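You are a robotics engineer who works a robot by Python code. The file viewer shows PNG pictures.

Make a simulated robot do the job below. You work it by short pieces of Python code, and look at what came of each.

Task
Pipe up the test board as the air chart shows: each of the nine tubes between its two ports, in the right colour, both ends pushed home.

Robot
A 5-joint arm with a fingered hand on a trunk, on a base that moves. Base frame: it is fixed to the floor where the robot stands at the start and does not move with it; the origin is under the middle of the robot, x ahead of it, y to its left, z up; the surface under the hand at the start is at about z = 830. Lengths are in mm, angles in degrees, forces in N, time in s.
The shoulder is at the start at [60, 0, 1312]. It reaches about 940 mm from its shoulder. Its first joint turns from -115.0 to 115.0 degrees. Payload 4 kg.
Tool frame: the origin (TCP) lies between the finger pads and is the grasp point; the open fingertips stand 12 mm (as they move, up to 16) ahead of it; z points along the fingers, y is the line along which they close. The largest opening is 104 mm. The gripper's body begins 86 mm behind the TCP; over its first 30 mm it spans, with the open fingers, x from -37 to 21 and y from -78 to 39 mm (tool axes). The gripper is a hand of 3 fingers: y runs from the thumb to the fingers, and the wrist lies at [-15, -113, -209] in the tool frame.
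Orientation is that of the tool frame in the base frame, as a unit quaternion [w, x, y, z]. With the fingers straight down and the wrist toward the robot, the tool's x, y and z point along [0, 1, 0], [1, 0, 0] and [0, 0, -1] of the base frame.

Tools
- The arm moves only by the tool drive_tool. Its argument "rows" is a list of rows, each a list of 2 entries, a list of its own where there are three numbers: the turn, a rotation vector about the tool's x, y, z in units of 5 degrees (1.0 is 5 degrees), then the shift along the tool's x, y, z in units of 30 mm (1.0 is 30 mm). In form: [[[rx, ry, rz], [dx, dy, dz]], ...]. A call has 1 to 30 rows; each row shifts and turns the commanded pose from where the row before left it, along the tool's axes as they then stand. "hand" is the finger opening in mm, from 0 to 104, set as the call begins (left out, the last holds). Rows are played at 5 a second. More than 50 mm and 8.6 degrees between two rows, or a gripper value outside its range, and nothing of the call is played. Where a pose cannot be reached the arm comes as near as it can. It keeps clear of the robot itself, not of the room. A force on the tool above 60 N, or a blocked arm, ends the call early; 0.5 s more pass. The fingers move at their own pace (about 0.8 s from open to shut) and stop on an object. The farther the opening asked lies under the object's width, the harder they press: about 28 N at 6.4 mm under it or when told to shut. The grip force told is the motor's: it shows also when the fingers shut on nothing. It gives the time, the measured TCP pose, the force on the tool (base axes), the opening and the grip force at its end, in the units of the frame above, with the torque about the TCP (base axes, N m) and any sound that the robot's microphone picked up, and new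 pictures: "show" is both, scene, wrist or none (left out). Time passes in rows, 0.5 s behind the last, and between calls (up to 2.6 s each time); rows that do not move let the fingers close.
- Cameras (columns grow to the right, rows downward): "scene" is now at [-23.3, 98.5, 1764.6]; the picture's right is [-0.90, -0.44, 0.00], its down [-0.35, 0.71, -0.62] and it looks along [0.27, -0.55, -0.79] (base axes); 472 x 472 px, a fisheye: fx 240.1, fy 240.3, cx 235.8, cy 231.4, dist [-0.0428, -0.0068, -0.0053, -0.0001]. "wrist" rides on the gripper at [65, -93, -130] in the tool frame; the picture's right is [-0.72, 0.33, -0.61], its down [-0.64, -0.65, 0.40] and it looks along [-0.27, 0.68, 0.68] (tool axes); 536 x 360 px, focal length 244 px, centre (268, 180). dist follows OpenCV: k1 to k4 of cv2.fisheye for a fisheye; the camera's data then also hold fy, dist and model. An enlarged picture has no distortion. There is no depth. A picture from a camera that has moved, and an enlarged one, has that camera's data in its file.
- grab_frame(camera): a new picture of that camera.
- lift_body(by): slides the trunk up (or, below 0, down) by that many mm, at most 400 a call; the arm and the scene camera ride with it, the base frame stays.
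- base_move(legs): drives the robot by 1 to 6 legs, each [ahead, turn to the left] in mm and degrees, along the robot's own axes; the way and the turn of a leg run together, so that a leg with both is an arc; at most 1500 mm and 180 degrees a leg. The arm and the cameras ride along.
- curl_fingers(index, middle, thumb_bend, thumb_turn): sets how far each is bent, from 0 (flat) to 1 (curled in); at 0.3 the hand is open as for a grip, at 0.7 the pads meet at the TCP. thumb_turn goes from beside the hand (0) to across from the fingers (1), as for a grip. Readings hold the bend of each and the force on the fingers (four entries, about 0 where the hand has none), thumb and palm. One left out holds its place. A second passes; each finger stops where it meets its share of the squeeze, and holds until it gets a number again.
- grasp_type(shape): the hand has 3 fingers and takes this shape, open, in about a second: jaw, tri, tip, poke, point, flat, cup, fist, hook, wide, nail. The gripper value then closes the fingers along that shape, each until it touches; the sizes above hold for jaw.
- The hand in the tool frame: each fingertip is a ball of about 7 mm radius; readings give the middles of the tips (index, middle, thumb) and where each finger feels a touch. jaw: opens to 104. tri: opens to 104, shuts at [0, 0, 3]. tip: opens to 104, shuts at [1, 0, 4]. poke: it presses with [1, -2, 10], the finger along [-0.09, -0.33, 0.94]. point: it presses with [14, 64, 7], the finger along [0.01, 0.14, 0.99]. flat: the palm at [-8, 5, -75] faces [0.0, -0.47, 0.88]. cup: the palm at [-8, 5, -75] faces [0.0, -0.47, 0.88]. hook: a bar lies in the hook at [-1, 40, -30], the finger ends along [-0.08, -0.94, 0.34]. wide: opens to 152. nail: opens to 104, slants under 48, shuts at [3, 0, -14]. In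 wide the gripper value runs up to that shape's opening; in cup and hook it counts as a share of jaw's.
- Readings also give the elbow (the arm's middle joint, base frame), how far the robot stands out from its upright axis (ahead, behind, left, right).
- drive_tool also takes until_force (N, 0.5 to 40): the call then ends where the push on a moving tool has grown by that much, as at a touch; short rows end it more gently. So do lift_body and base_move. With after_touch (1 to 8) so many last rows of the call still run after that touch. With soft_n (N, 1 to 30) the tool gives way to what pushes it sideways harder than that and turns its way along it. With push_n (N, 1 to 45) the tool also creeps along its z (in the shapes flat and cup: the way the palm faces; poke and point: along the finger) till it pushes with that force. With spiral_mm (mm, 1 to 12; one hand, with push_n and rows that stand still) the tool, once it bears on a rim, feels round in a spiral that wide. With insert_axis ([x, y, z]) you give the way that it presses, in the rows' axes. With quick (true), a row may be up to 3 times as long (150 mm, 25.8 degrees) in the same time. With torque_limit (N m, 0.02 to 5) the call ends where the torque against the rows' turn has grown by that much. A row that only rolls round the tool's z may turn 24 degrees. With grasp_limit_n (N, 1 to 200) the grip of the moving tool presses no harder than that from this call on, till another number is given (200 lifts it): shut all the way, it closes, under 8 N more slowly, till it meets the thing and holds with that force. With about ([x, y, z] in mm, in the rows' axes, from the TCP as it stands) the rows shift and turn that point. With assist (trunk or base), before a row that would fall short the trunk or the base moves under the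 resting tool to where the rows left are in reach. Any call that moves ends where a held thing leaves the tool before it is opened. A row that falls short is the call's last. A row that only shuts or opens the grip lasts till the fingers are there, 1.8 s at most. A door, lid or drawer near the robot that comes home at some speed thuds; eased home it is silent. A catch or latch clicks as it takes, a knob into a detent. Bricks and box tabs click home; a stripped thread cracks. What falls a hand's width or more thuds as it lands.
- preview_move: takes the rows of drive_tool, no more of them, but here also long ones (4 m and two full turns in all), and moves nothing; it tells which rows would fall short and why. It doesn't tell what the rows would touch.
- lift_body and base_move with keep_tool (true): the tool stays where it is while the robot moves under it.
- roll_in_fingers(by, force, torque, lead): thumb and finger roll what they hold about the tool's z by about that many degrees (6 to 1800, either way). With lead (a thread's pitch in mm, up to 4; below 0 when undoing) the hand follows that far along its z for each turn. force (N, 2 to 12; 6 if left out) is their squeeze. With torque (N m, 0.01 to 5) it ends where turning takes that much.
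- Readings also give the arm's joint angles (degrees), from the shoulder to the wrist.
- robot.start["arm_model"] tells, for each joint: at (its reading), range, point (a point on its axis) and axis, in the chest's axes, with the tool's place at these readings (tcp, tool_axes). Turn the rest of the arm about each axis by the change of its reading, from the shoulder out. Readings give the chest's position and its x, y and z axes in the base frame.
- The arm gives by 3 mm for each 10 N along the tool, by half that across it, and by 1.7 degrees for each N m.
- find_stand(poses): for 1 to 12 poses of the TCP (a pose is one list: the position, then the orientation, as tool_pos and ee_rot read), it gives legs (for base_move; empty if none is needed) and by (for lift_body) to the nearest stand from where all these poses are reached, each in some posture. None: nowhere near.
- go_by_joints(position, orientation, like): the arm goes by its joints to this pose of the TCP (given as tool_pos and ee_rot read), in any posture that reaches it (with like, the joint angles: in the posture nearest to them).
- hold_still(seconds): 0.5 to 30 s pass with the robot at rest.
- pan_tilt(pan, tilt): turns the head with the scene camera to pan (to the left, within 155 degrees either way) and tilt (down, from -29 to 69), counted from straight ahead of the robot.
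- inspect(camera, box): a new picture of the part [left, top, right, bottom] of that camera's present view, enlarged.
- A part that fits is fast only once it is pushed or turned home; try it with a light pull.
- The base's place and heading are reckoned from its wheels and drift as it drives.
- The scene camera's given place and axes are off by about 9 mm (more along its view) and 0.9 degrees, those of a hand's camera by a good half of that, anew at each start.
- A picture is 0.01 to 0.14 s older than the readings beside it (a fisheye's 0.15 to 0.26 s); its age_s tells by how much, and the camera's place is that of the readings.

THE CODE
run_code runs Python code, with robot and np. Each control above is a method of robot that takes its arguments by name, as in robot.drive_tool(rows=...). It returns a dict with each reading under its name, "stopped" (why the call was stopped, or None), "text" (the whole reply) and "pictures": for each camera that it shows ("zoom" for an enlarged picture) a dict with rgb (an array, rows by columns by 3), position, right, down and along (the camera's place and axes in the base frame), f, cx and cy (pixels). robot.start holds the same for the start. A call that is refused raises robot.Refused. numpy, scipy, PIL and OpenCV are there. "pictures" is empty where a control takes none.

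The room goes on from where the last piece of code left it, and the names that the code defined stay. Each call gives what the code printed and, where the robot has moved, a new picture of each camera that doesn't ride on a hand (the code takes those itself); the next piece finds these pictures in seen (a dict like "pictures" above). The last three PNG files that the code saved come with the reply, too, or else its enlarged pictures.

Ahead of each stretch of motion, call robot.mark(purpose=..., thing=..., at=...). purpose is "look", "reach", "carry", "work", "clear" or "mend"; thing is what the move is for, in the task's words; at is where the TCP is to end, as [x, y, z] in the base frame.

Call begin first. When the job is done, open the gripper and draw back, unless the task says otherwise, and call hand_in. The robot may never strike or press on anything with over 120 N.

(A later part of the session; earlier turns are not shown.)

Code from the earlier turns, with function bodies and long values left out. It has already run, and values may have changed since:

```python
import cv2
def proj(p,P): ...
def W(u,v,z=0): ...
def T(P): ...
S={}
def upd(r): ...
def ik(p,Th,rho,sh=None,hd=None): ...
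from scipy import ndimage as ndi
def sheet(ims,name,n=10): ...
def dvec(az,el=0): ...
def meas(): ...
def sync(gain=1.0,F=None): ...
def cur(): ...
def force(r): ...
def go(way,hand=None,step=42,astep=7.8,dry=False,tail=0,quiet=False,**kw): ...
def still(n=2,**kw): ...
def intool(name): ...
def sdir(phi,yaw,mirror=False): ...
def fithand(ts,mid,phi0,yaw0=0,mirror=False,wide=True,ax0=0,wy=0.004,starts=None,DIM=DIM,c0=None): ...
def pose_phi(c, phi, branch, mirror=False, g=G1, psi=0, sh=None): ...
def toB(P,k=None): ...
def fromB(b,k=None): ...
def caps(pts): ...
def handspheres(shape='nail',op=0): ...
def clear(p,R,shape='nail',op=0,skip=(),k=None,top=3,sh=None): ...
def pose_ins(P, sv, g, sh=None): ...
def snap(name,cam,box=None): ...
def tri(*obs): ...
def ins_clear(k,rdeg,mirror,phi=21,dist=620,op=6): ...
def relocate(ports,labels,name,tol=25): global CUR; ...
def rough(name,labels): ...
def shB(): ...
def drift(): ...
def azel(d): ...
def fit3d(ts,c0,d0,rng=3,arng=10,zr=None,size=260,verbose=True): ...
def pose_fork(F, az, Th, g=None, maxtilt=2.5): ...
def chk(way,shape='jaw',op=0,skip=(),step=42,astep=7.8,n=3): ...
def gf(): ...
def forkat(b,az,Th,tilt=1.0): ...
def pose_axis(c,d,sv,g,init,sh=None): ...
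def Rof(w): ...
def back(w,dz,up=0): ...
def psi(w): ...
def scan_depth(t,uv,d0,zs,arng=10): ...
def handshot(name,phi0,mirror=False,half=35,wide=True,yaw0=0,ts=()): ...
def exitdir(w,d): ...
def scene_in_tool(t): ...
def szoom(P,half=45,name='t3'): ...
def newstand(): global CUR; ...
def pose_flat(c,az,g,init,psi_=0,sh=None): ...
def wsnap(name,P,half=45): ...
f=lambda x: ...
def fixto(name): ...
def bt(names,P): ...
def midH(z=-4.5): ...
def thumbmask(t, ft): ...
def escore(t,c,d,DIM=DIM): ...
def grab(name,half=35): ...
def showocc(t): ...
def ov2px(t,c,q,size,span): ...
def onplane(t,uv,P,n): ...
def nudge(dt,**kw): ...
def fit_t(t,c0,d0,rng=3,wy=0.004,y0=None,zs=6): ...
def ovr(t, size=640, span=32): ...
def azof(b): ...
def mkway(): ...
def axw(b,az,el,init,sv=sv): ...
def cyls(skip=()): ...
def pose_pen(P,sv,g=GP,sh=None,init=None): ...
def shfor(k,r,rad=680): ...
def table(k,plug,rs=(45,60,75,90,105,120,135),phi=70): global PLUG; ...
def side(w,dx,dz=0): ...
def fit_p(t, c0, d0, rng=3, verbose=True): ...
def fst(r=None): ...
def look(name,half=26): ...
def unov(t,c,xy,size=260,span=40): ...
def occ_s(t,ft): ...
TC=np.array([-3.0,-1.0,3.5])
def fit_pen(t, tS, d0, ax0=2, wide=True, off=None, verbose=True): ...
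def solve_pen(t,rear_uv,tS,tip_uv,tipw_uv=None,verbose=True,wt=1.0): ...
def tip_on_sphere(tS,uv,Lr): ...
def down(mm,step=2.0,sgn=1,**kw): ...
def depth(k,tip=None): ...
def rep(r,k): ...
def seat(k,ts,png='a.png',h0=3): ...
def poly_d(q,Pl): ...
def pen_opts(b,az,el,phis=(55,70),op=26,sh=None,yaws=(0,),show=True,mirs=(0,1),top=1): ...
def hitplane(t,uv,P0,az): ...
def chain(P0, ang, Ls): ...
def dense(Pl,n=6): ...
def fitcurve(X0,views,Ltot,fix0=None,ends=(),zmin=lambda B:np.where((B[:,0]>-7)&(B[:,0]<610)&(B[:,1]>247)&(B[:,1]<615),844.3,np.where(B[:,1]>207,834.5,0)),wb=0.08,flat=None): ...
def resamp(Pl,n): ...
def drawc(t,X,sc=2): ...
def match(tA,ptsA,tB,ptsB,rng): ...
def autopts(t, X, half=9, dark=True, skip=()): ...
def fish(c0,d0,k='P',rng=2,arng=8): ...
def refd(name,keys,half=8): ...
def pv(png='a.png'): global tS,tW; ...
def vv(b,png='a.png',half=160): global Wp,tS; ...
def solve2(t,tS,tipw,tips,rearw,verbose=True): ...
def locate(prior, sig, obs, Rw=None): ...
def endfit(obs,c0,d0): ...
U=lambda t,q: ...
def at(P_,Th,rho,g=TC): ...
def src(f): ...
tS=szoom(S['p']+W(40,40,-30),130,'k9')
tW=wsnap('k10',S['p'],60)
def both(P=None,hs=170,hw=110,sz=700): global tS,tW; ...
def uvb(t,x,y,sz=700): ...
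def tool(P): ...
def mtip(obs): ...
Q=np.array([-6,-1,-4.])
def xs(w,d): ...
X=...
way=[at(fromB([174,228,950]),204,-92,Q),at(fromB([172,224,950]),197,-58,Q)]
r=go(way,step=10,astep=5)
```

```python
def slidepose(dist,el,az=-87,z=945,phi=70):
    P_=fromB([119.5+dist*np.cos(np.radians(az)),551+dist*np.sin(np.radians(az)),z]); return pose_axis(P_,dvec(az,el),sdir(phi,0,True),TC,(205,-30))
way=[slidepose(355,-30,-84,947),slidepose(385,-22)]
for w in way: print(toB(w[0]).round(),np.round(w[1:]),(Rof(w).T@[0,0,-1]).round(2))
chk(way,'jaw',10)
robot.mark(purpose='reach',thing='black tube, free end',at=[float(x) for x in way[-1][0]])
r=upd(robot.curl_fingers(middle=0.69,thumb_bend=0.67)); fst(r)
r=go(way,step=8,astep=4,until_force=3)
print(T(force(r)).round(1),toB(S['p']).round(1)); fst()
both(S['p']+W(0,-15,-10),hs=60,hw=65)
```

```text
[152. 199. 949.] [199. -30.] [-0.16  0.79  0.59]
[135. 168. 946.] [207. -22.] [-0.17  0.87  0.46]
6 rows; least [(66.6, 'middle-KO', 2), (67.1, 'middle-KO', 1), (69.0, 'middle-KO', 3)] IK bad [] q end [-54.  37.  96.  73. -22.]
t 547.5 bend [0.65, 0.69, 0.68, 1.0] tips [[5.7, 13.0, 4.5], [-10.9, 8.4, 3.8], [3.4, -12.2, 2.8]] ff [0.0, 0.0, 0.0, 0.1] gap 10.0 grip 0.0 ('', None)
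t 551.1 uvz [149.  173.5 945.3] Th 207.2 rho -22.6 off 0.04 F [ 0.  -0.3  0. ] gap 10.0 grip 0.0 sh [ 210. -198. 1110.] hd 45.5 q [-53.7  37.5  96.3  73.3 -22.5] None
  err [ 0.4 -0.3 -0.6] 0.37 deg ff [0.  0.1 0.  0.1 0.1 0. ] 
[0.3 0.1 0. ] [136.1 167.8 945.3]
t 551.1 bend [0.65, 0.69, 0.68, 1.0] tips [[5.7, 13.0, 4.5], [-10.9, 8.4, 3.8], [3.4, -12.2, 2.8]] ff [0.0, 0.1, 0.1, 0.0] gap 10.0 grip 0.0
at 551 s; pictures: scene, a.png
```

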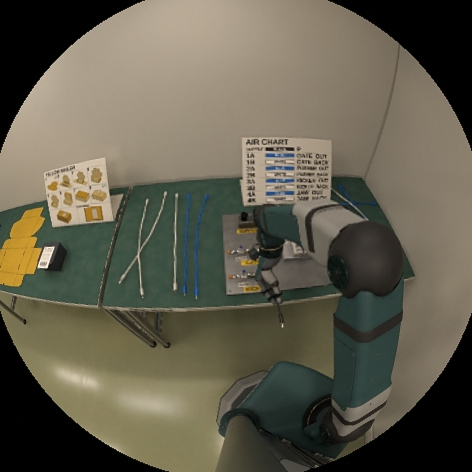

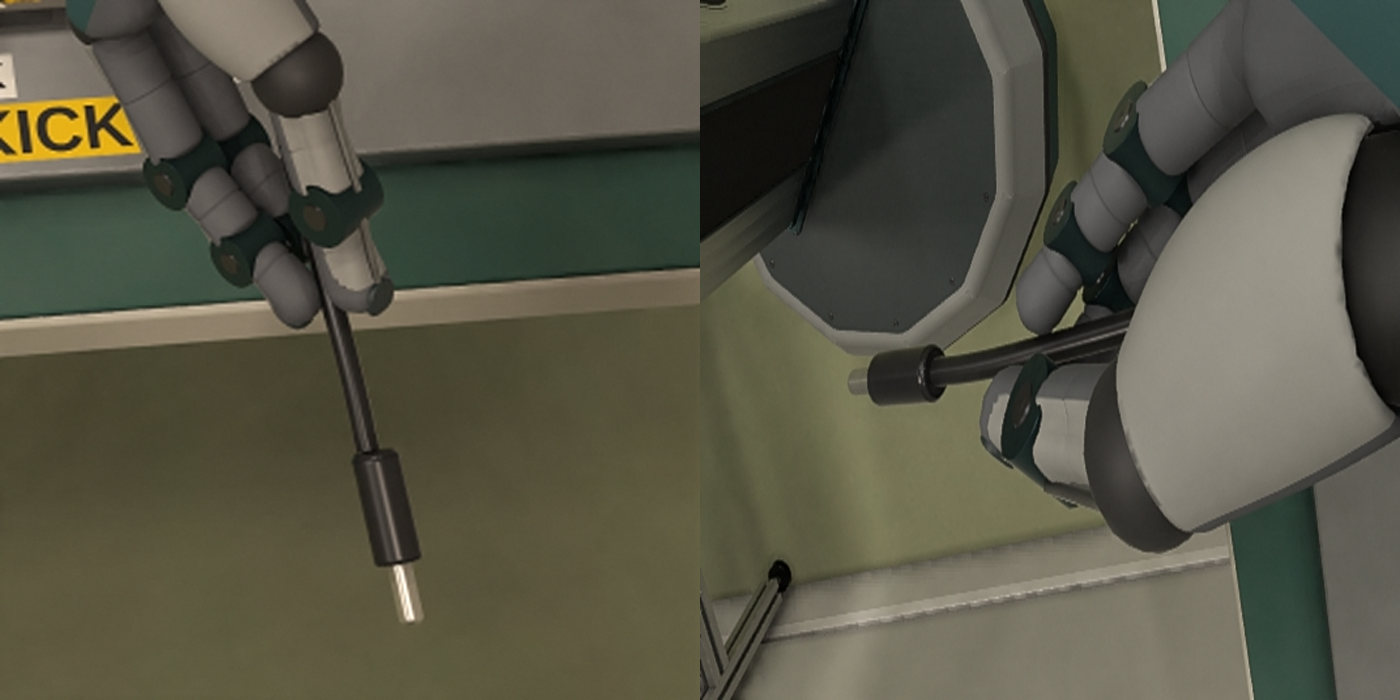

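```python
pp=mtip([('tip',(411,621),(850,381)),('front',(397,558),(873,378)),('rear',(375,457),(930,372))])
way=[slidepose(417,-16)]
r=go(way,step=5,astep=2,until_force=3)
print(T(force(r)).round(1),toB(S['p']).round(1)); fst()
both(S['p']+W(0,-10,-5),hs=45,hw=50)
```

```text
tip [27.7 -1.5 78.9] [143.5  90.  915.8] [0.8, 0.8]
front [24.3 -2.9 64.7] [141.4 102.7 922.9] [1.0, 1.0]
rear [15.3 -1.1 43.2] [140.  125.1 929.6] [0.6, 0.6]
t 553.1 uvz [148.8 140.4 946.5] Th 212.6 rho -21.2 off 0.07 F [-0.8  0.   0.9] gap 10.0 grip 0.1 sh [ 210. -199. 1110.] hd 45.5 q [-54.3  37.3  99.6  75.7 -21.3] None
  err [-0.2 -0.8  0.5] 0.39 deg ff [0.  0.1 0.  0.1 0.  0. ] 
[ 0.3 -0.7  0.9] [136.8 134.7 946.5]
t 553.1 bend [0.65, 0.69, 0.68, 1.0] tips [[5.7, 13.0, 4.5], [-10.9, 8.4, 3.8], [3.4, -12.2, 2.8]] ff [0.0, 0.1, 0.0, 0.0] gap 10.0 grip 0.1
at 553 s; pictures: scene, a.png
```

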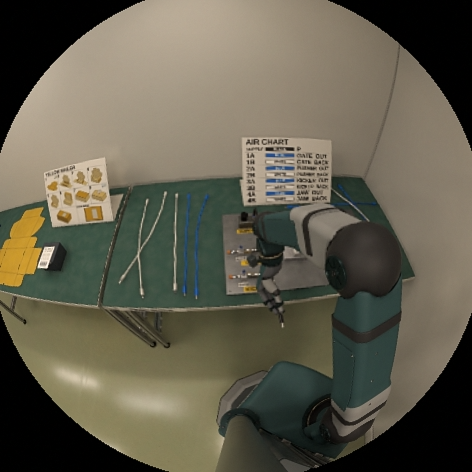

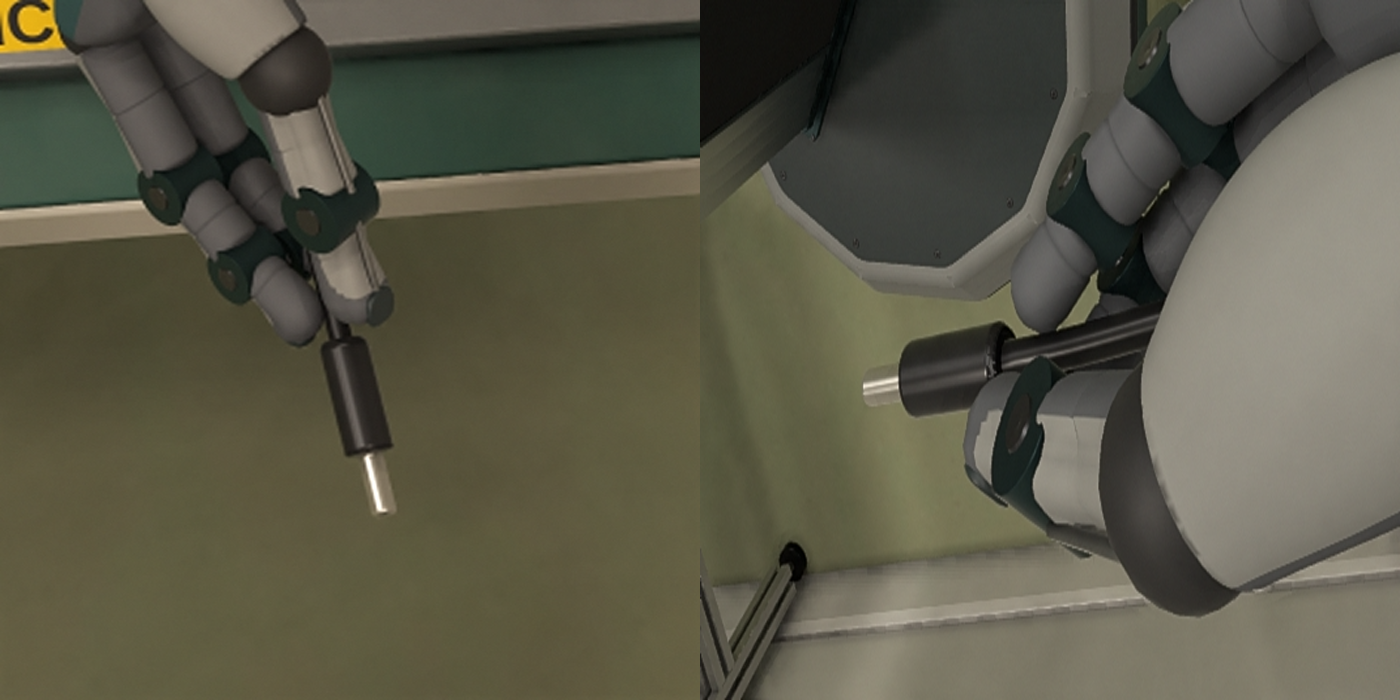

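```python
pp=mtip([('tip',(384,514),(866,386)),('front',(368,447),(906,378)),('rear',(343,344),(1000,349))])
r=upd(robot.curl_fingers(index=0.645,middle=0.665,thumb_bend=0.62)); fst(r)
way=[slidepose(432,-16)]
r=go(way,step=2.5,astep=2,until_force=3)
print(T(force(r)).round(1),toB(S['p']).round(1)); fst()
both(S['p']+W(0,-5,-3),hs=40,hw=45)
```

```text
tip [20.5 -4.1 48.4] [139.8  83.9 936.3] [0.2, 0.2]
front [16.6 -4.7 34.1] [137.8  97.6 941.4] [0.6, 0.6]
rear [ 6.8  0.3 13. ] [136.1 121.3 942.7] [1.1, 1.1]
t 554.1 bend [0.64, 0.66, 0.63, 0.99] tips [[5.8, 15.1, 3.8], [-11.1, 12.4, 3.4], [2.9, -18.6, 2.6]] ff [0.0, 0.1, 0.0, 0.0] gap 18.8 grip 0.2 ('', None)
t 556.0 uvz [151.8 125.4 946.2] Th 212.9 rho -21.1 off -0.03 F [-1.1 -0.8  0.7] gap 18.9 grip 0.1 sh [ 210. -199. 1110.] hd 45.5 q [-54.5  35.6 102.9  74.5 -21.1] None
  err [ 1.7 -1.   0.7] 0.34 deg ff [0.2 0.1 0.  0.  0.1 0.1] 
[ 1.2 -0.7  0.7] [140.2 119.7 946.2]
t 556.0 bend [0.64, 0.66, 0.63, 0.99] tips [[5.8, 15.1, 3.8], [-11.1, 12.4, 3.4], [2.9, -18.6, 2.6]] ff [0.2, 0.1, 0.1, 0.1] gap 18.9 grip 0.1
at 556 s; pictures: scene, a.png
```

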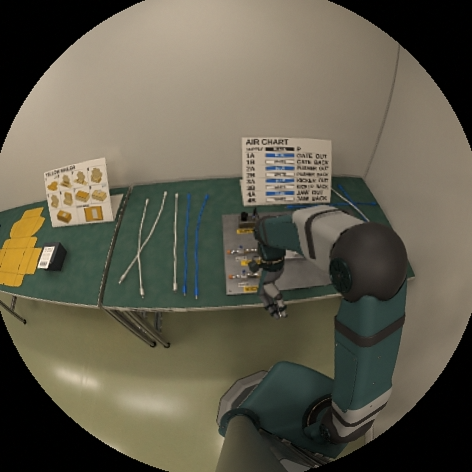

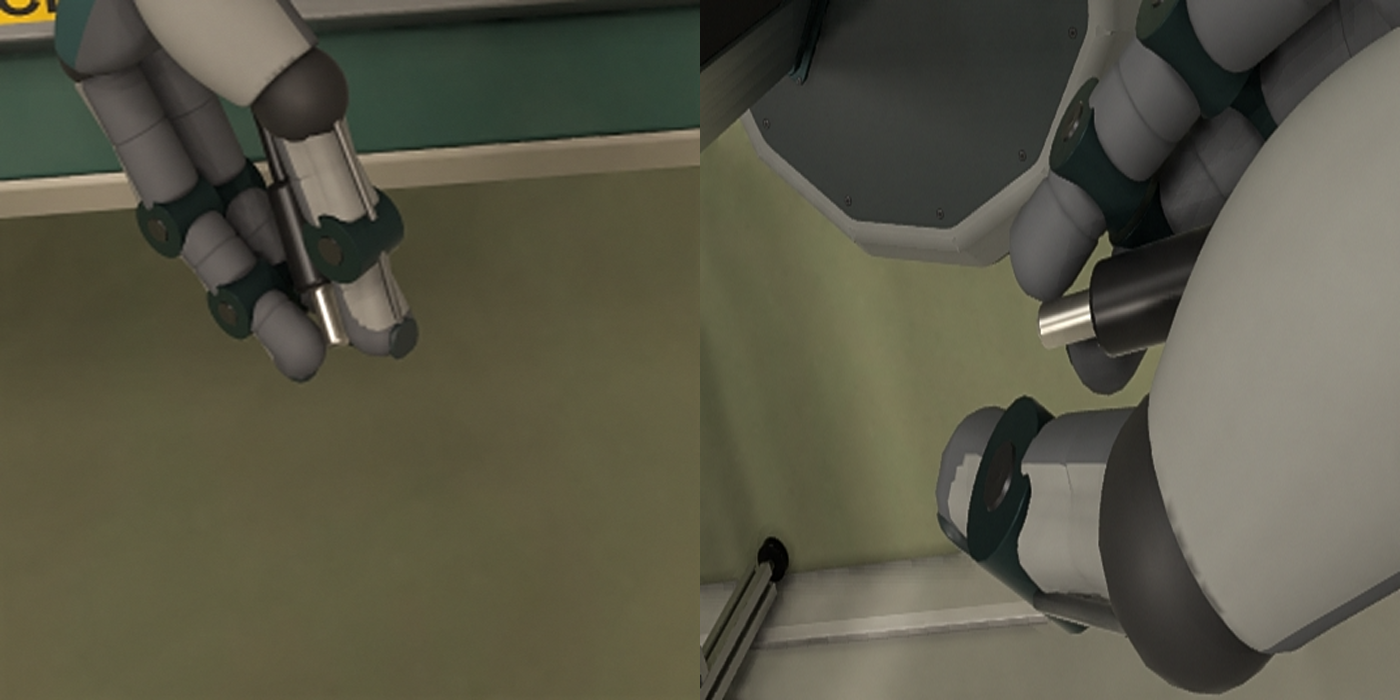

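```python
pp=mtip([('tip',(339,342),(1043,325)),('front',(320,288),(1098,308))])
p_,R_=meas(); d0=pp[0]-pp[1]; d0/=np.linalg.norm(d0); print(R_.T@d0)
c_,d_,ims=fit3d([tS,tW],pp[0]-26*d0,d0,rng=2,arng=10,size=400); print(tool(c_).round(1),(R_.T@d_).round(2)); sheet(ims,'b.png',2)
vv([140,300,930],'c.png',260)
```

```text
tip [2.7 4.6 5.1] [137.6 115.9 941.1] [0.8, 0.8]
front [-0.3  5.2 -7.4] [135.  128.  944.5] [0.7, 0.7]
[ 0.22999964 -0.04530186  0.97213575]
B [128.9 139.5 949.1] az,el [-73.7 -25.4] scores [np.float64(0.62), np.float64(0.5)]
[  0.3   5.8 -21.2] [0.1  0.09 0.99]
at 556 s; pictures: b.png, c.png
```

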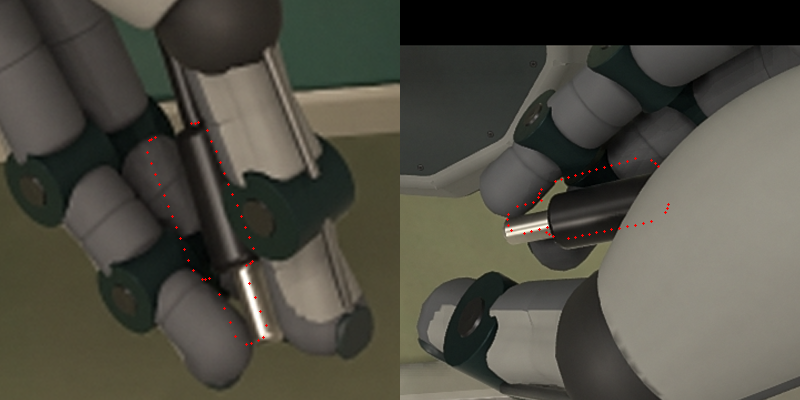

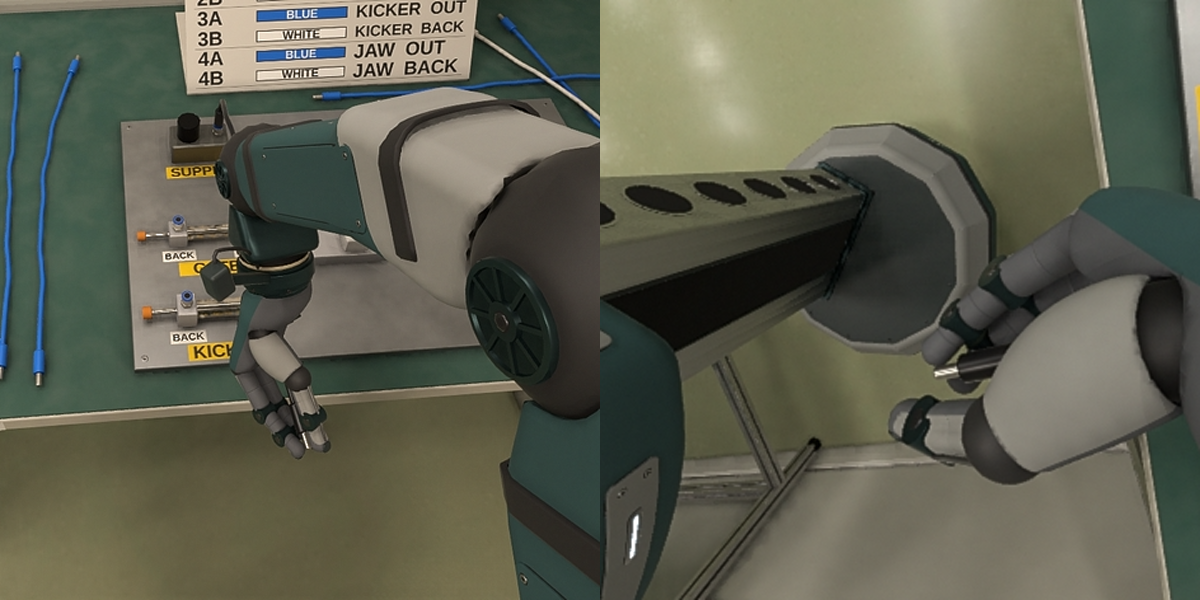

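```python
way=[slidepose(400,-27,phi=74)]; print(np.round(way[0][1:]))
robot.mark(purpose='mend',thing='black tube, free end',at=[float(x) for x in way[-1][0]])
r=go(way,step=4,astep=2)
print(T(force(r)).round(1),toB(S['p']).round(1)); fst()
both(S['p']+W(0,-5,-3),hs=40,hw=45)
```

```text
[203. -17.]
t 558.5 uvz [149.7 160.2 946.2] Th 203.4 rho -17.2 off -0.04 F [-0.8 -0.9 -0.2] gap 18.8 grip 0.2 sh [ 210. -198. 1110.] hd 45.5 q [-53.4  33.1 102.3  68.1 -17. ] None
  err [0.5 0.9 0.4] 0.15 deg ff [0.1 0.1 0.1 0.1 0.1 0. ] 
[ 1.1 -0.4 -0.2] [137.2 154.5 946.2]
t 558.5 bend [0.64, 0.66, 0.63, 0.99] tips [[5.8, 15.1, 3.8], [-11.1, 12.4, 3.4], [2.9, -18.6, 2.6]] ff [0.1, 0.1, 0.1, 0.0] gap 18.8 grip 0.2
at 559 s; pictures: scene, a.png
```

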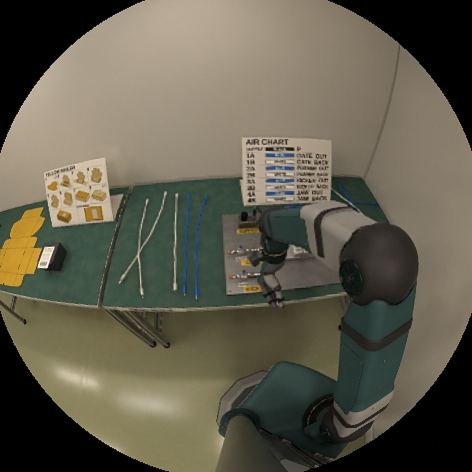

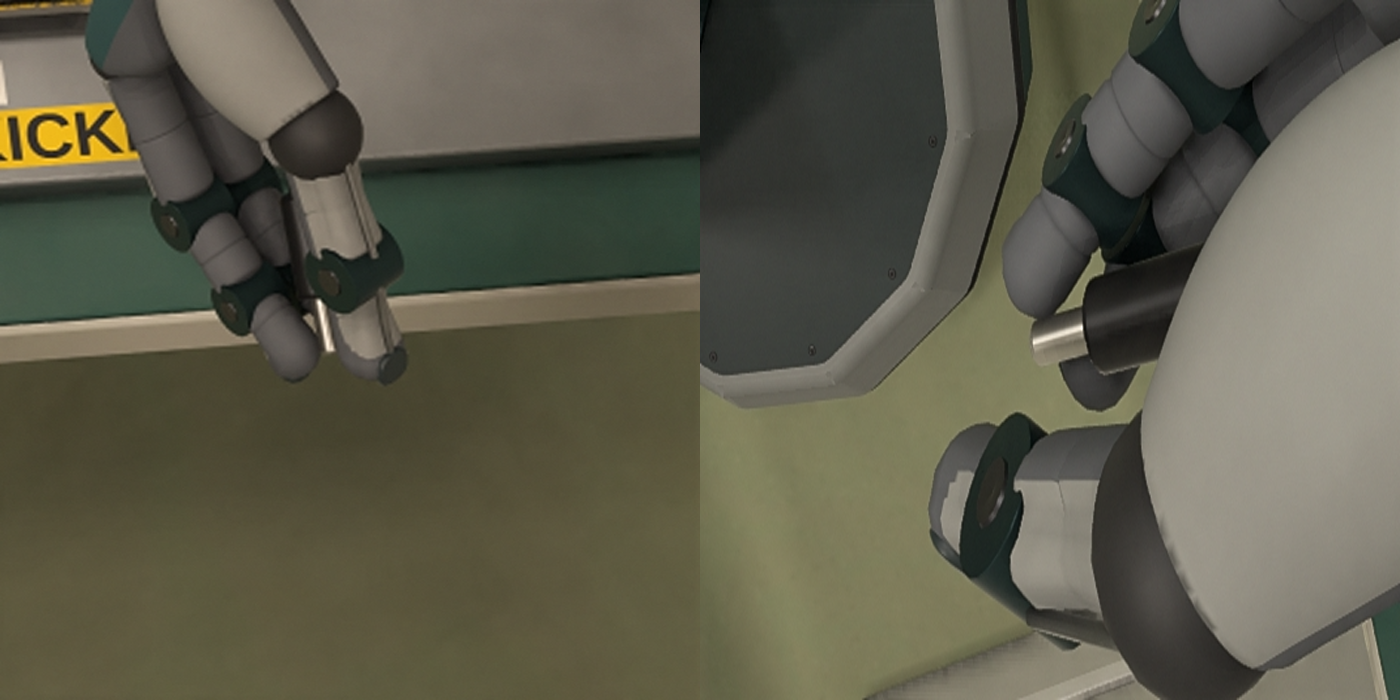

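```python
def front_s(t,p0=np.array([-0.3,5.2,-7.4]),d=np.array([0.23,-0.05,0.97])):
    s=np.arange(-8,50,0.5); g=np.asarray(t['rgb']).astype(float).mean(2); vals=[]
    for off in (-1.5,0,1.5):
        uv=proj(t,p0+s[:,None]*d+np.array([0,off,0])); vals.append(ndi.map_coordinates(g,[uv[:,1],uv[:,0]],order=1,mode='nearest'))
    v=np.max(vals,0); i=np.argmax(v>125); return s[i],v
t=grab('f0',45); s0,v=front_s(t); print(s0,v[::2].round())
ims=[]
for dist,el in [(385,-31),(370,-35),(355,-39),(340,-43)]:
    r=go([slidepose(dist,el,phi=74)],step=5,astep=2,quiet=True)
    t=grab('f0',45); s1,v=front_s(t); print(dist,s1,r['stopped']); ims.append(cv2.resize(np.asarray(t['rgb']),(402,270)))
    if abs(s1-s0)>2: break
sheet(ims,'b.png',2)
both(S['p']+W(0,-5,-3),hs=40,hw=45)
```

```text
1.5 [ 53.  51.  53.  54.  55.  56.  55.  56.  61. 106. 134. 129. 120. 120.
 120. 127. 128. 133. 139. 142. 147. 152. 100.  99. 101. 100.  99. 100.
 100. 100.  99.  99. 100.  99.  99.  98.  99.  98.  98.  98.  98.  97.
  98.  97.  97.  97.  99.  99.  99.  98.  98.  98.  98. 100.  99.  99.
 100.  99.]
385 1.5 None
370 1.5 None
355 -8.0 None
at 562 s; pictures: scene, b.png, a.png
```

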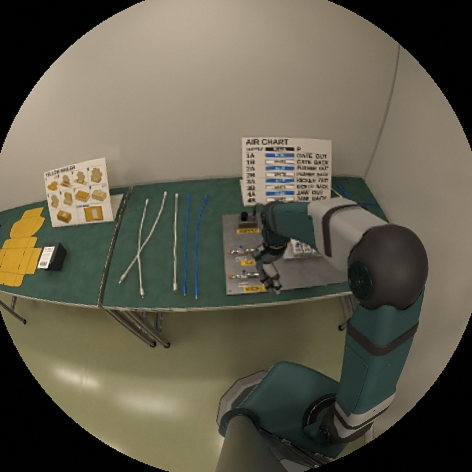

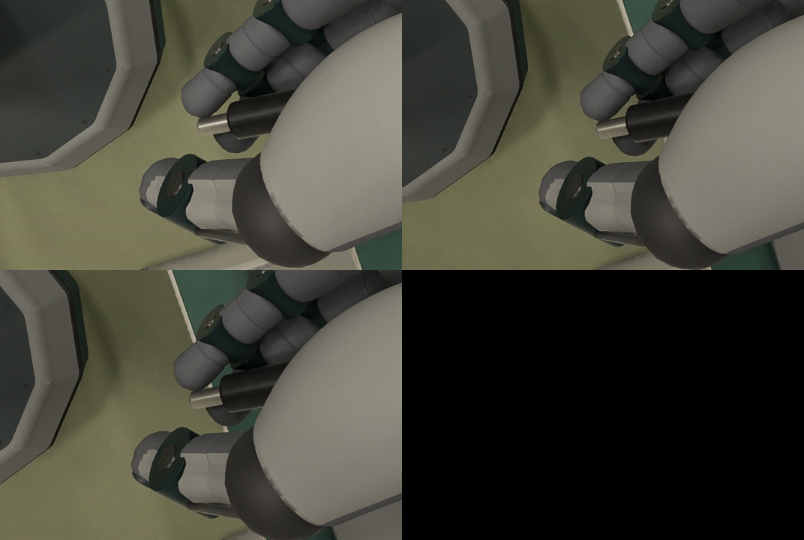

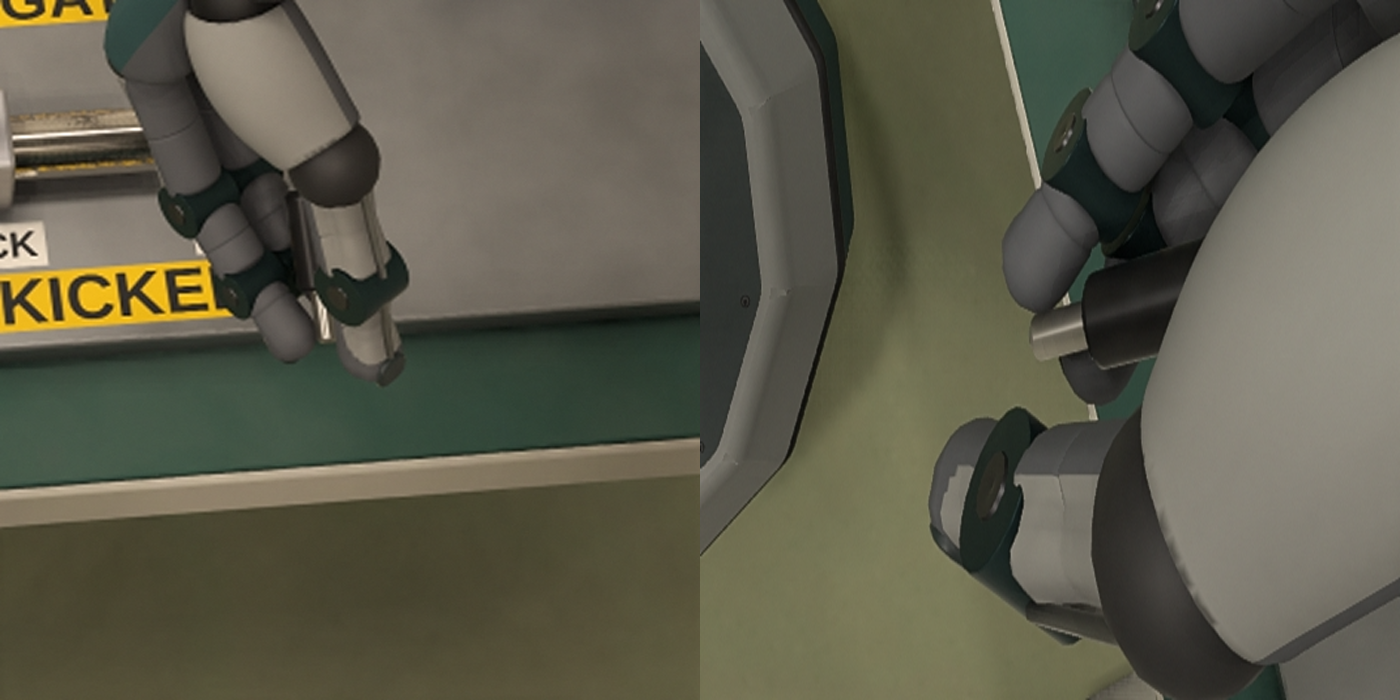

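```python
Bs=np.array([192,305.]); azs=np.degrees(np.arctan2(Bs[1]-551,Bs[0]-119.5)); print(azs,np.hypot(Bs[0]-119.5,Bs[1]-551))
sv=sdir(76,0,True)
def steep(z,el,b=Bs): return pose_axis(fromB([b[0],b[1],z]),dvec(azs,el),sv,TC,(170,-30))
for z,el in [(920,-58),(890,-66),(866,-70),(853,-70)]:
    w=steep(z,el); print(z,np.round(w[1:]),ik(*w).round(),clear(w[0],Rof(w),'jaw',6),(Rof(w).T@[0,0,-1]).round(2))
way=[pose_axis(fromB([165,250,935]),dvec(-82,-50),sv,TC,(180,-20)),steep(895,-65)]
chk(way,'jaw',6)
r=upd(robot.curl_fingers(index=0.675,middle=0.68,thumb_bend=0.675)); fst(r)
both(S['p']+W(0,-5,-3),hs=40,hw=45)
```

```text
-73.57894037136002 256.4610106819358
920 [173. -35.] [-46.  35.  97.  41. -35.] [('index-KO', 31.8), ('index-kicker', 43.8), ('middle-mbase', 62.3)] [0.07 0.51 0.86]
890 [164. -32.] [-46.  34. 105.  26. -32.] [('index-KO', 18.9), ('index-kicker', 22.8), ('index-board', 34.4)] [0.14 0.4  0.91]
866 [160. -31.] [-46.  35. 109.  17. -31.] [('index-kicker', 10.8), ('index-board', 11.2), ('index-KO', 14.4)] [0.17 0.34 0.93]
853 [160. -31.] [-46.  37. 109.  15. -31.] [('index-board', -1.8), ('index-kicker', 6.6), ('index-table', 7.7)] [0.17 0.34 0.93]
5 rows; least [(20.0, 'index-KO', 3), (20.1, 'index-KO', 4), (32.9, 'index-KO', 2)] IK bad [] q end [-46.  34. 104.  28. -33.]
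t 563.3 bend [0.66, 0.68, 0.67, 0.99] tips [[6.4, 10.1, 4.1], [-11.0, 10.5, 4.5], [4.4, -13.3, 3.9]] ff [0.1, 0.2, 0.0, 0.1] gap 9.0 grip 0.1 ('', None)
at 563 s; pictures: scene, a.png
```

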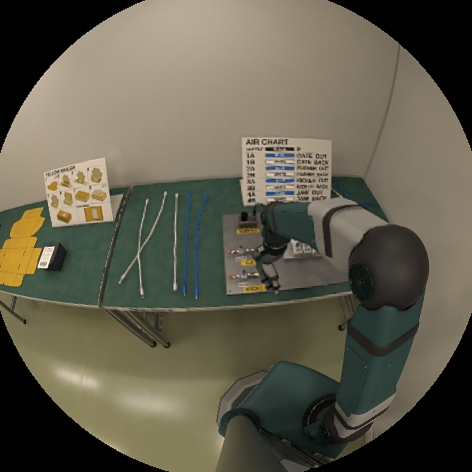

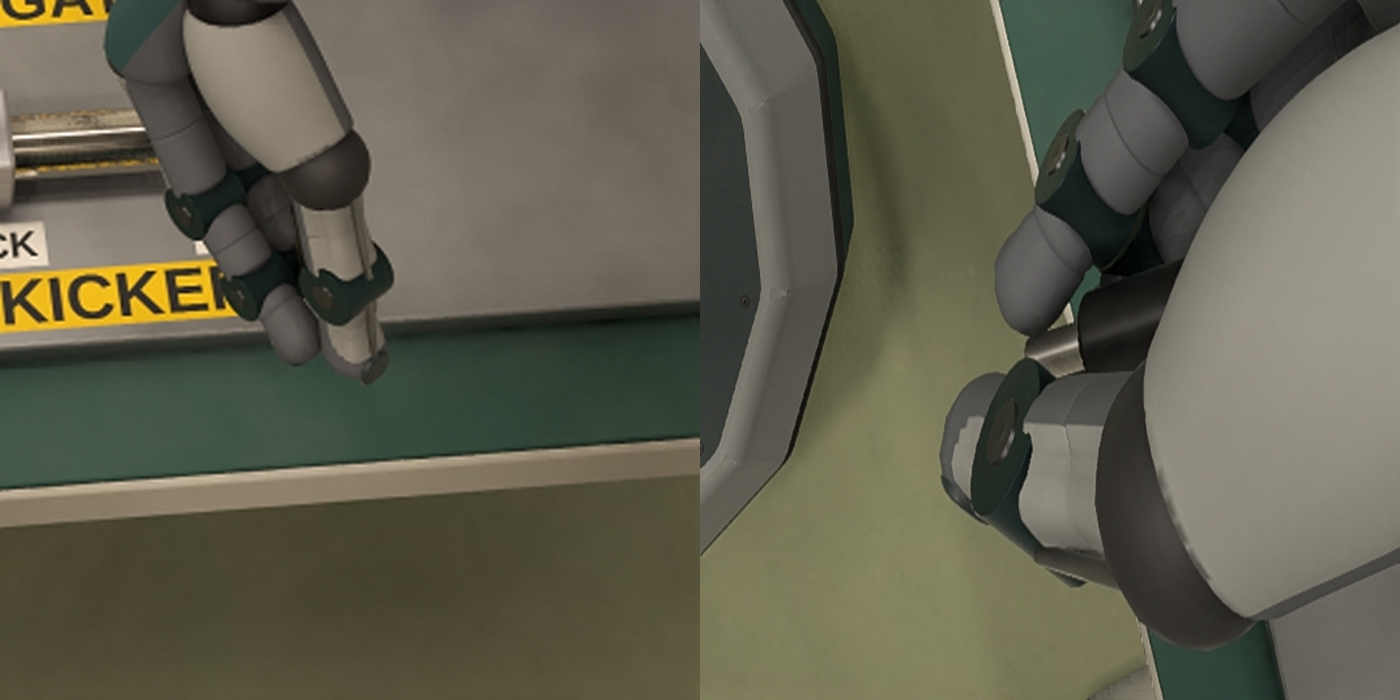

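```python
Bs=np.array([203,303.]); azs=np.degrees(np.arctan2(Bs[1]-551,Bs[0]-119.5))
way=[pose_axis(fromB([170,250,932]),dvec(-80,-50),sv,TC,(180,-20)),steep(888,-64,Bs)]
chk(way,'jaw',6)
robot.mark(purpose='mend',thing='black tube, free end',at=[float(x) for x in way[-1][0]])
r=go(way,step=12,astep=3)
print(T(force(r)).round(1),toB(S['p']).round(1)); fst()
both(S['p']+W(-10,10,20),hs=80,hw=45)
```

```text
5 rows; least [(22.9, 'index-KO', 3), (24.6, 'index-KO', 4), (33.7, 'index-KO', 2)] IK bad [] q end [-45.  35. 104.  28. -35.]
t 566.4 uvz [215.4 306.9 890.3] Th 166.5 rho -35.2 off 0.02 F [ 0.4 -0.2  0.4] gap 8.9 grip 0.1 sh [ 210. -198. 1110.] hd 45.5 q [-44.7  34.6 103.8  28.1 -35.1] None
  err [-0.3  0.1 -0. ] 0.22 deg ff [0.  0.  0.  0.  0.1 0. ] 
[0.  0.4 0.4] [198.8 303.  890.3]
t 566.4 bend [0.66, 0.68, 0.67, 0.99] tips [[6.4, 10.1, 4.1], [-11.7, 10.2, 3.7], [4.4, -13.3, 3.9]] ff [0.0, 0.0, 0.1, 0.0] gap 8.9 grip 0.1
at 567 s; pictures: scene, a.png
```

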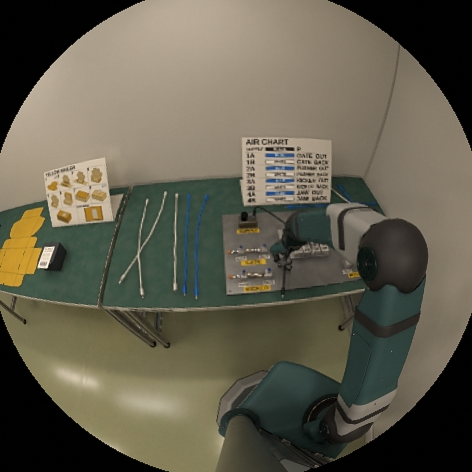

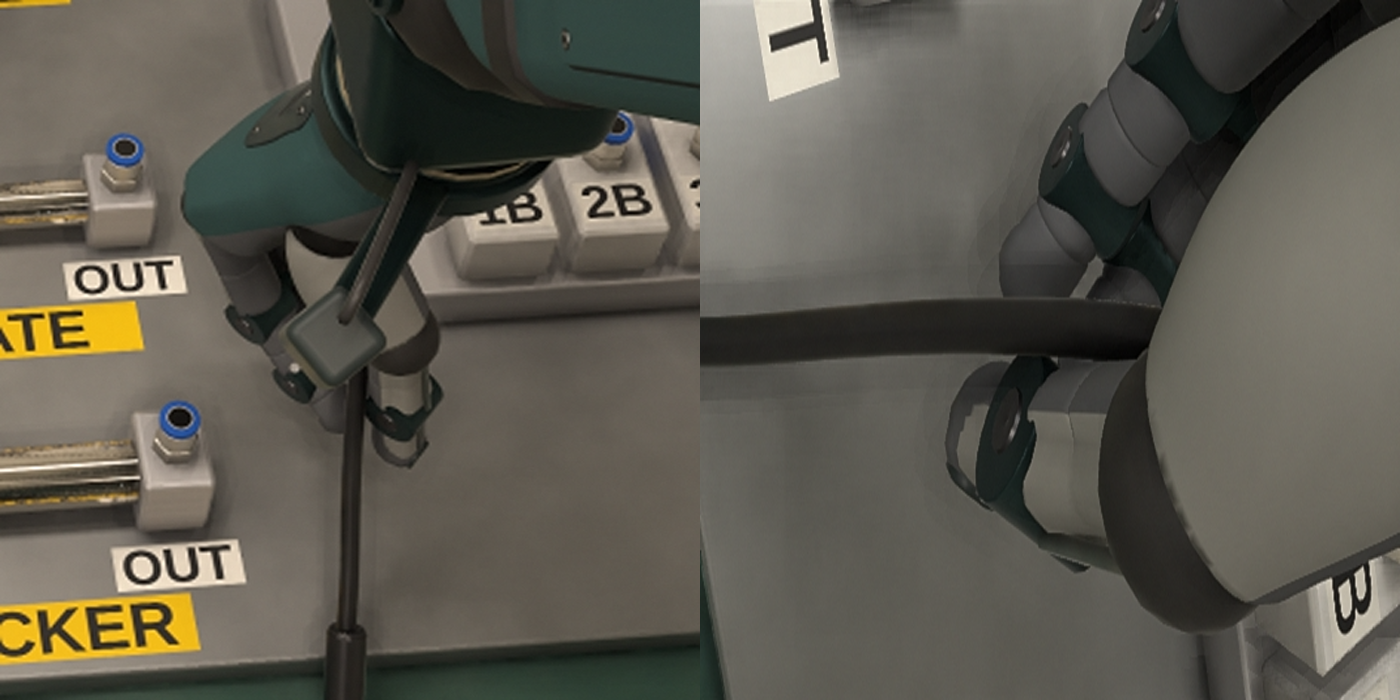

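```python
vv([190,330,880],'c.png',220)
both(fromB([185,230,850]),hs=80,hw=130)
```

```text
at 567 s; pictures: c.png, a.png
```

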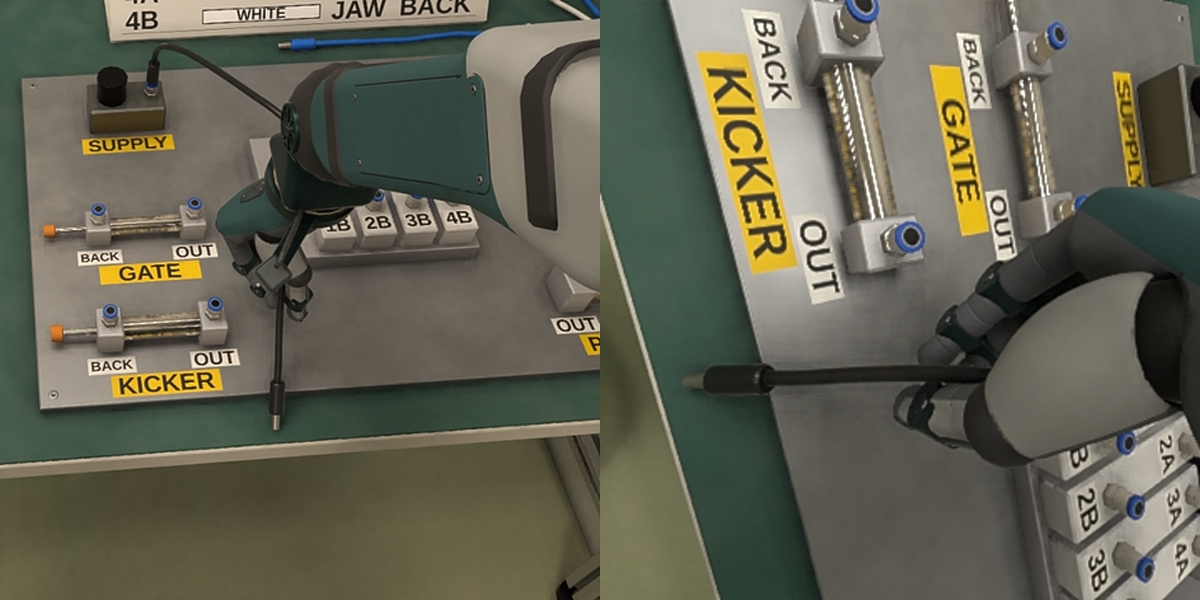

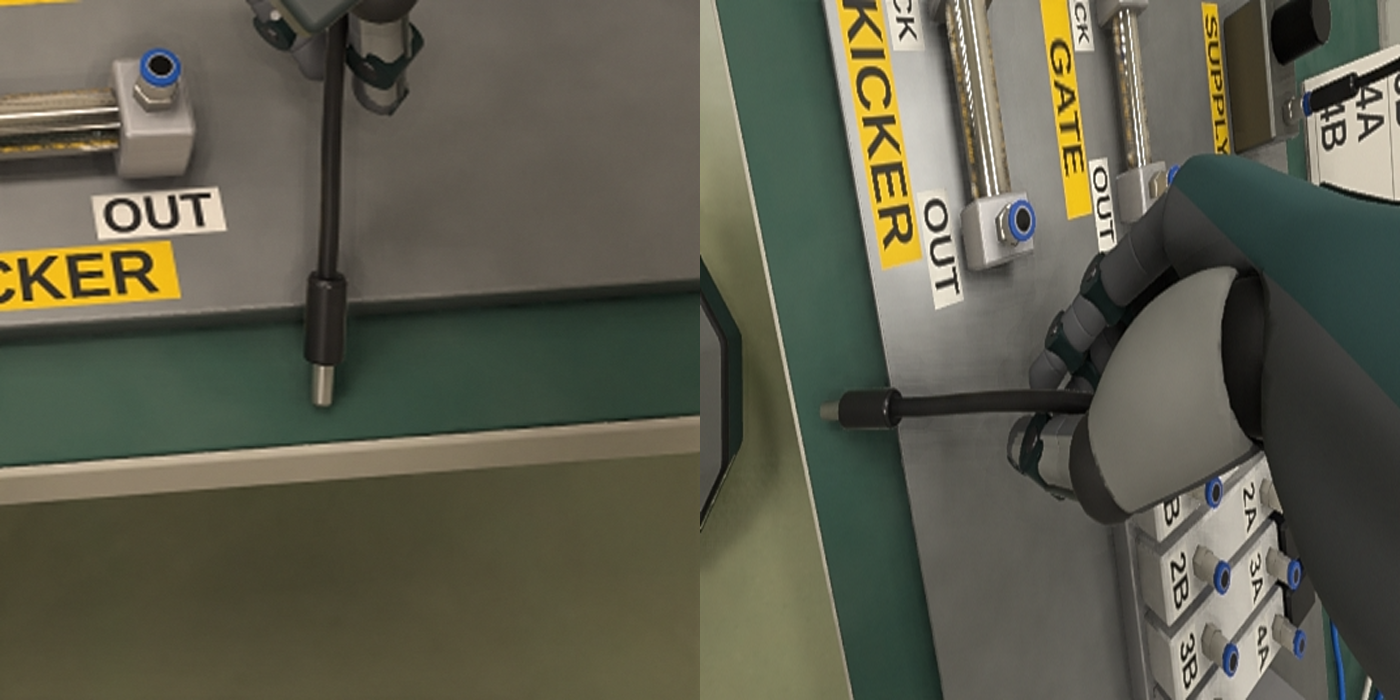

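```python
way=[at(fromB([200,295,925]),180,-55,Q),at(fromB([192,245,955]),208,-105,Q),at(fromB([180,192,955]),226,-140,Q)]
print(*xs(way[-1],dvec(-80,-22)))
chk(way,'jaw',30)
robot.mark(purpose='mend',thing='black tube, free end',at=[float(x) for x in way[-1][0]])
r=upd(robot.curl_fingers(middle=0.73,thumb_bend=0.71)); fst(r)
r=upd(robot.curl_fingers(index=0.42)); fst(r)
r=go(way,step=12,astep=5)
print(T(force(r)).round(1),toB(S['p']).round(1)); fst()
both(S['p']+W(0,-15,-10),hs=70,hw=70)
```

```text
[0.28 0.76 0.59] {'I67': (0, -4), 'I63': (-3, -6), 'Ij': (-12, -23), 'M73': (-8, 5), 'Mj': (-27, -14), 'T': (9, 4), 'Tj': (5, -7), 'Tb': (2, -24)}
18 rows; least [(19.5, 'index-KO', 1), (20.9, 'index-KO', 0), (21.4, 'index-KO', 2)] IK bad [] q end [ -51.   42.   89.   95. -140.]
t 567.4 bend [0.66, 0.73, 0.68, 1.0] tips [[6.4, 10.1, 4.1], [-11.0, 1.1, -1.3], [4.4, -7.0, 3.1]] ff [0.1, 0.1, 0.0, 0.0] gap 3.3 grip 0.1 ('', None)
t 568.4 bend [0.43, 0.73, 0.69, 1.0] tips [[6.0, 42.1, 4.5], [-11.0, 1.1, -1.3], [4.4, -7.0, 3.1]] ff [0.0, 0.0, 0.0, 0.1] gap 33.6 grip 0.1 ('', None)
t 574.1 uvz [200.3 190.8 954.3] Th 225.8 rho -140.2 off 0.08 F [ 0.1 -0.3  0.2] gap 36.1 grip 0.2 sh [ 210. -198. 1110.] hd 45.5 q [ -50.9   42.    89.4   94.4 -140.1] None
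  err [ 0.3 -1.2  0.1] 0.26 deg ff [0.1 0.1 0.1 0.1 0.  0. ] 
[0.2 0.2 0.2] [186.9 186.5 954.3]
t 574.1 bend [0.42, 0.73, 0.7, 1.0] tips [[6.0, 43.9, 3.9], [-11.0, 1.1, -1.3], [4.4, -7.0, 3.1]] ff [0.1, 0.1, 0.0, 0.0] gap 36.1 grip 0.2
at 574 s; pictures: scene, a.png
```

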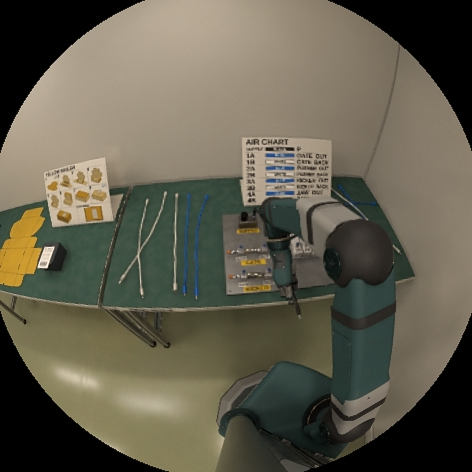

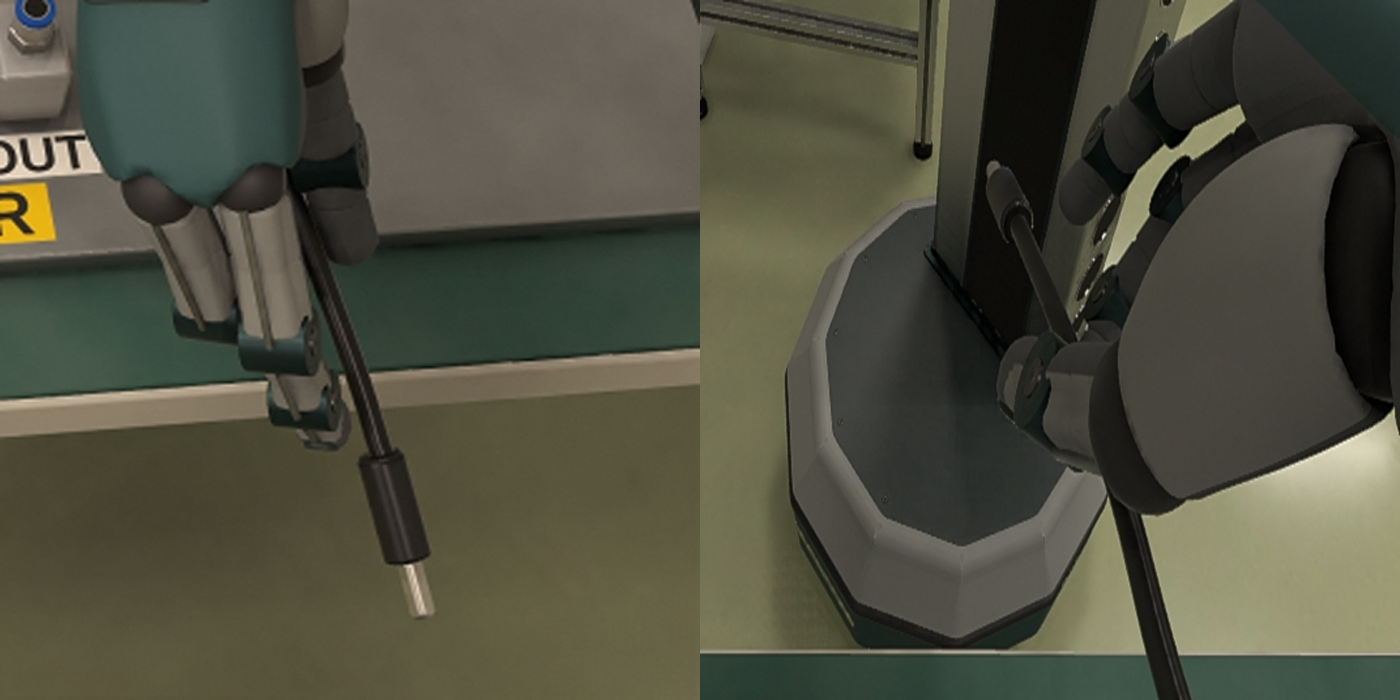

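```python
pp=mtip([('tip',(423,614),(993,165)),('rear',(381,458),(1016,218))])
X=match(tW,[uvb(tW,x-700,y) for x,y in [(1030,255),(1058,325),(1125,520),(1160,660)]],tS,[uvb(tS,*q) for q in [(379,452),(345,350),(315,260),(297,200),(240,30),(150,-220)]],(70,260))
print(tool(X).round(1))
r=upd(robot.curl_fingers(index=0.62)); fst(r)
way=[at(fromB([178,200,952]),217,-112,Q)]
print(*xs(way[-1],dvec(-78,-28)))
r=go(way,step=10,astep=4)
print(T(force(r)).round(1),toB(S['p']).round(1)); fst()
both(S['p']+W(0,-15,-10),hs=60,hw=65)
```

```text
tip [22.8 66.9 51. ] [200.6 107.8 920.8] [2.2, 2.2]
rear [14.7 39.5 26.4] [194.3 140.6 938.4] [1.9, 1.9]
[  57.9 -249.8  939.9] 0.3
[  83.6 -255.7  951.4] 0.2
[ 128.6 -267.5  969.8] 0.2
[ 148.  -273.6  974.6] 0.2
[[  9.3  30.8  21.8]
 [  1.1   9.6   4.1]
 [-13.2 -28.6 -24.8]
 [-20.2 -45.9 -34.2]]
t 575.2 bend [0.61, 0.73, 0.68, 1.0] tips [[5.8, 18.4, 3.7], [-11.0, 1.1, -1.3], [4.4, -7.0, 3.1]] ff [0.0, 0.0, 0.0, 0.0] gap 10.8 grip 0.0 ('', None)
[0.42 0.62 0.67] {'I67': (-4, -3), 'I63': (-8, -3), 'Ij': (-22, -15), 'M73': (-5, 8), 'Mj': (-30, -1), 'T': (10, -1), 'Tj': (7, -11), 'Tb': (2, -26)}
t 577.5 uvz [196.2 198.7 951.9] Th 217.5 rho -111.9 off 0.03 F [-0.4  0.7  0. ] gap 10.6 grip 0.1 sh [ 210. -199. 1110.] hd 45.5 q [ -51.9   40.3   91.    86.  -112. ] None
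  err [-0.2  0.   0.1] 0.39 deg ff [0. 0. 0. 0. 0. 0.] 
[-0.5 -0.7  0. ] [182.6 194.3 951.9]
t 577.5 bend [0.62, 0.73, 0.68, 1.0] tips [[5.8, 18.4, 3.7], [-11.0, 1.1, -1.3], [4.4, -7.0, 3.1]] ff [0.0, 0.0, 0.0, 0.0] gap 10.6 grip 0.1
at 577 s; pictures: scene, a.png
```

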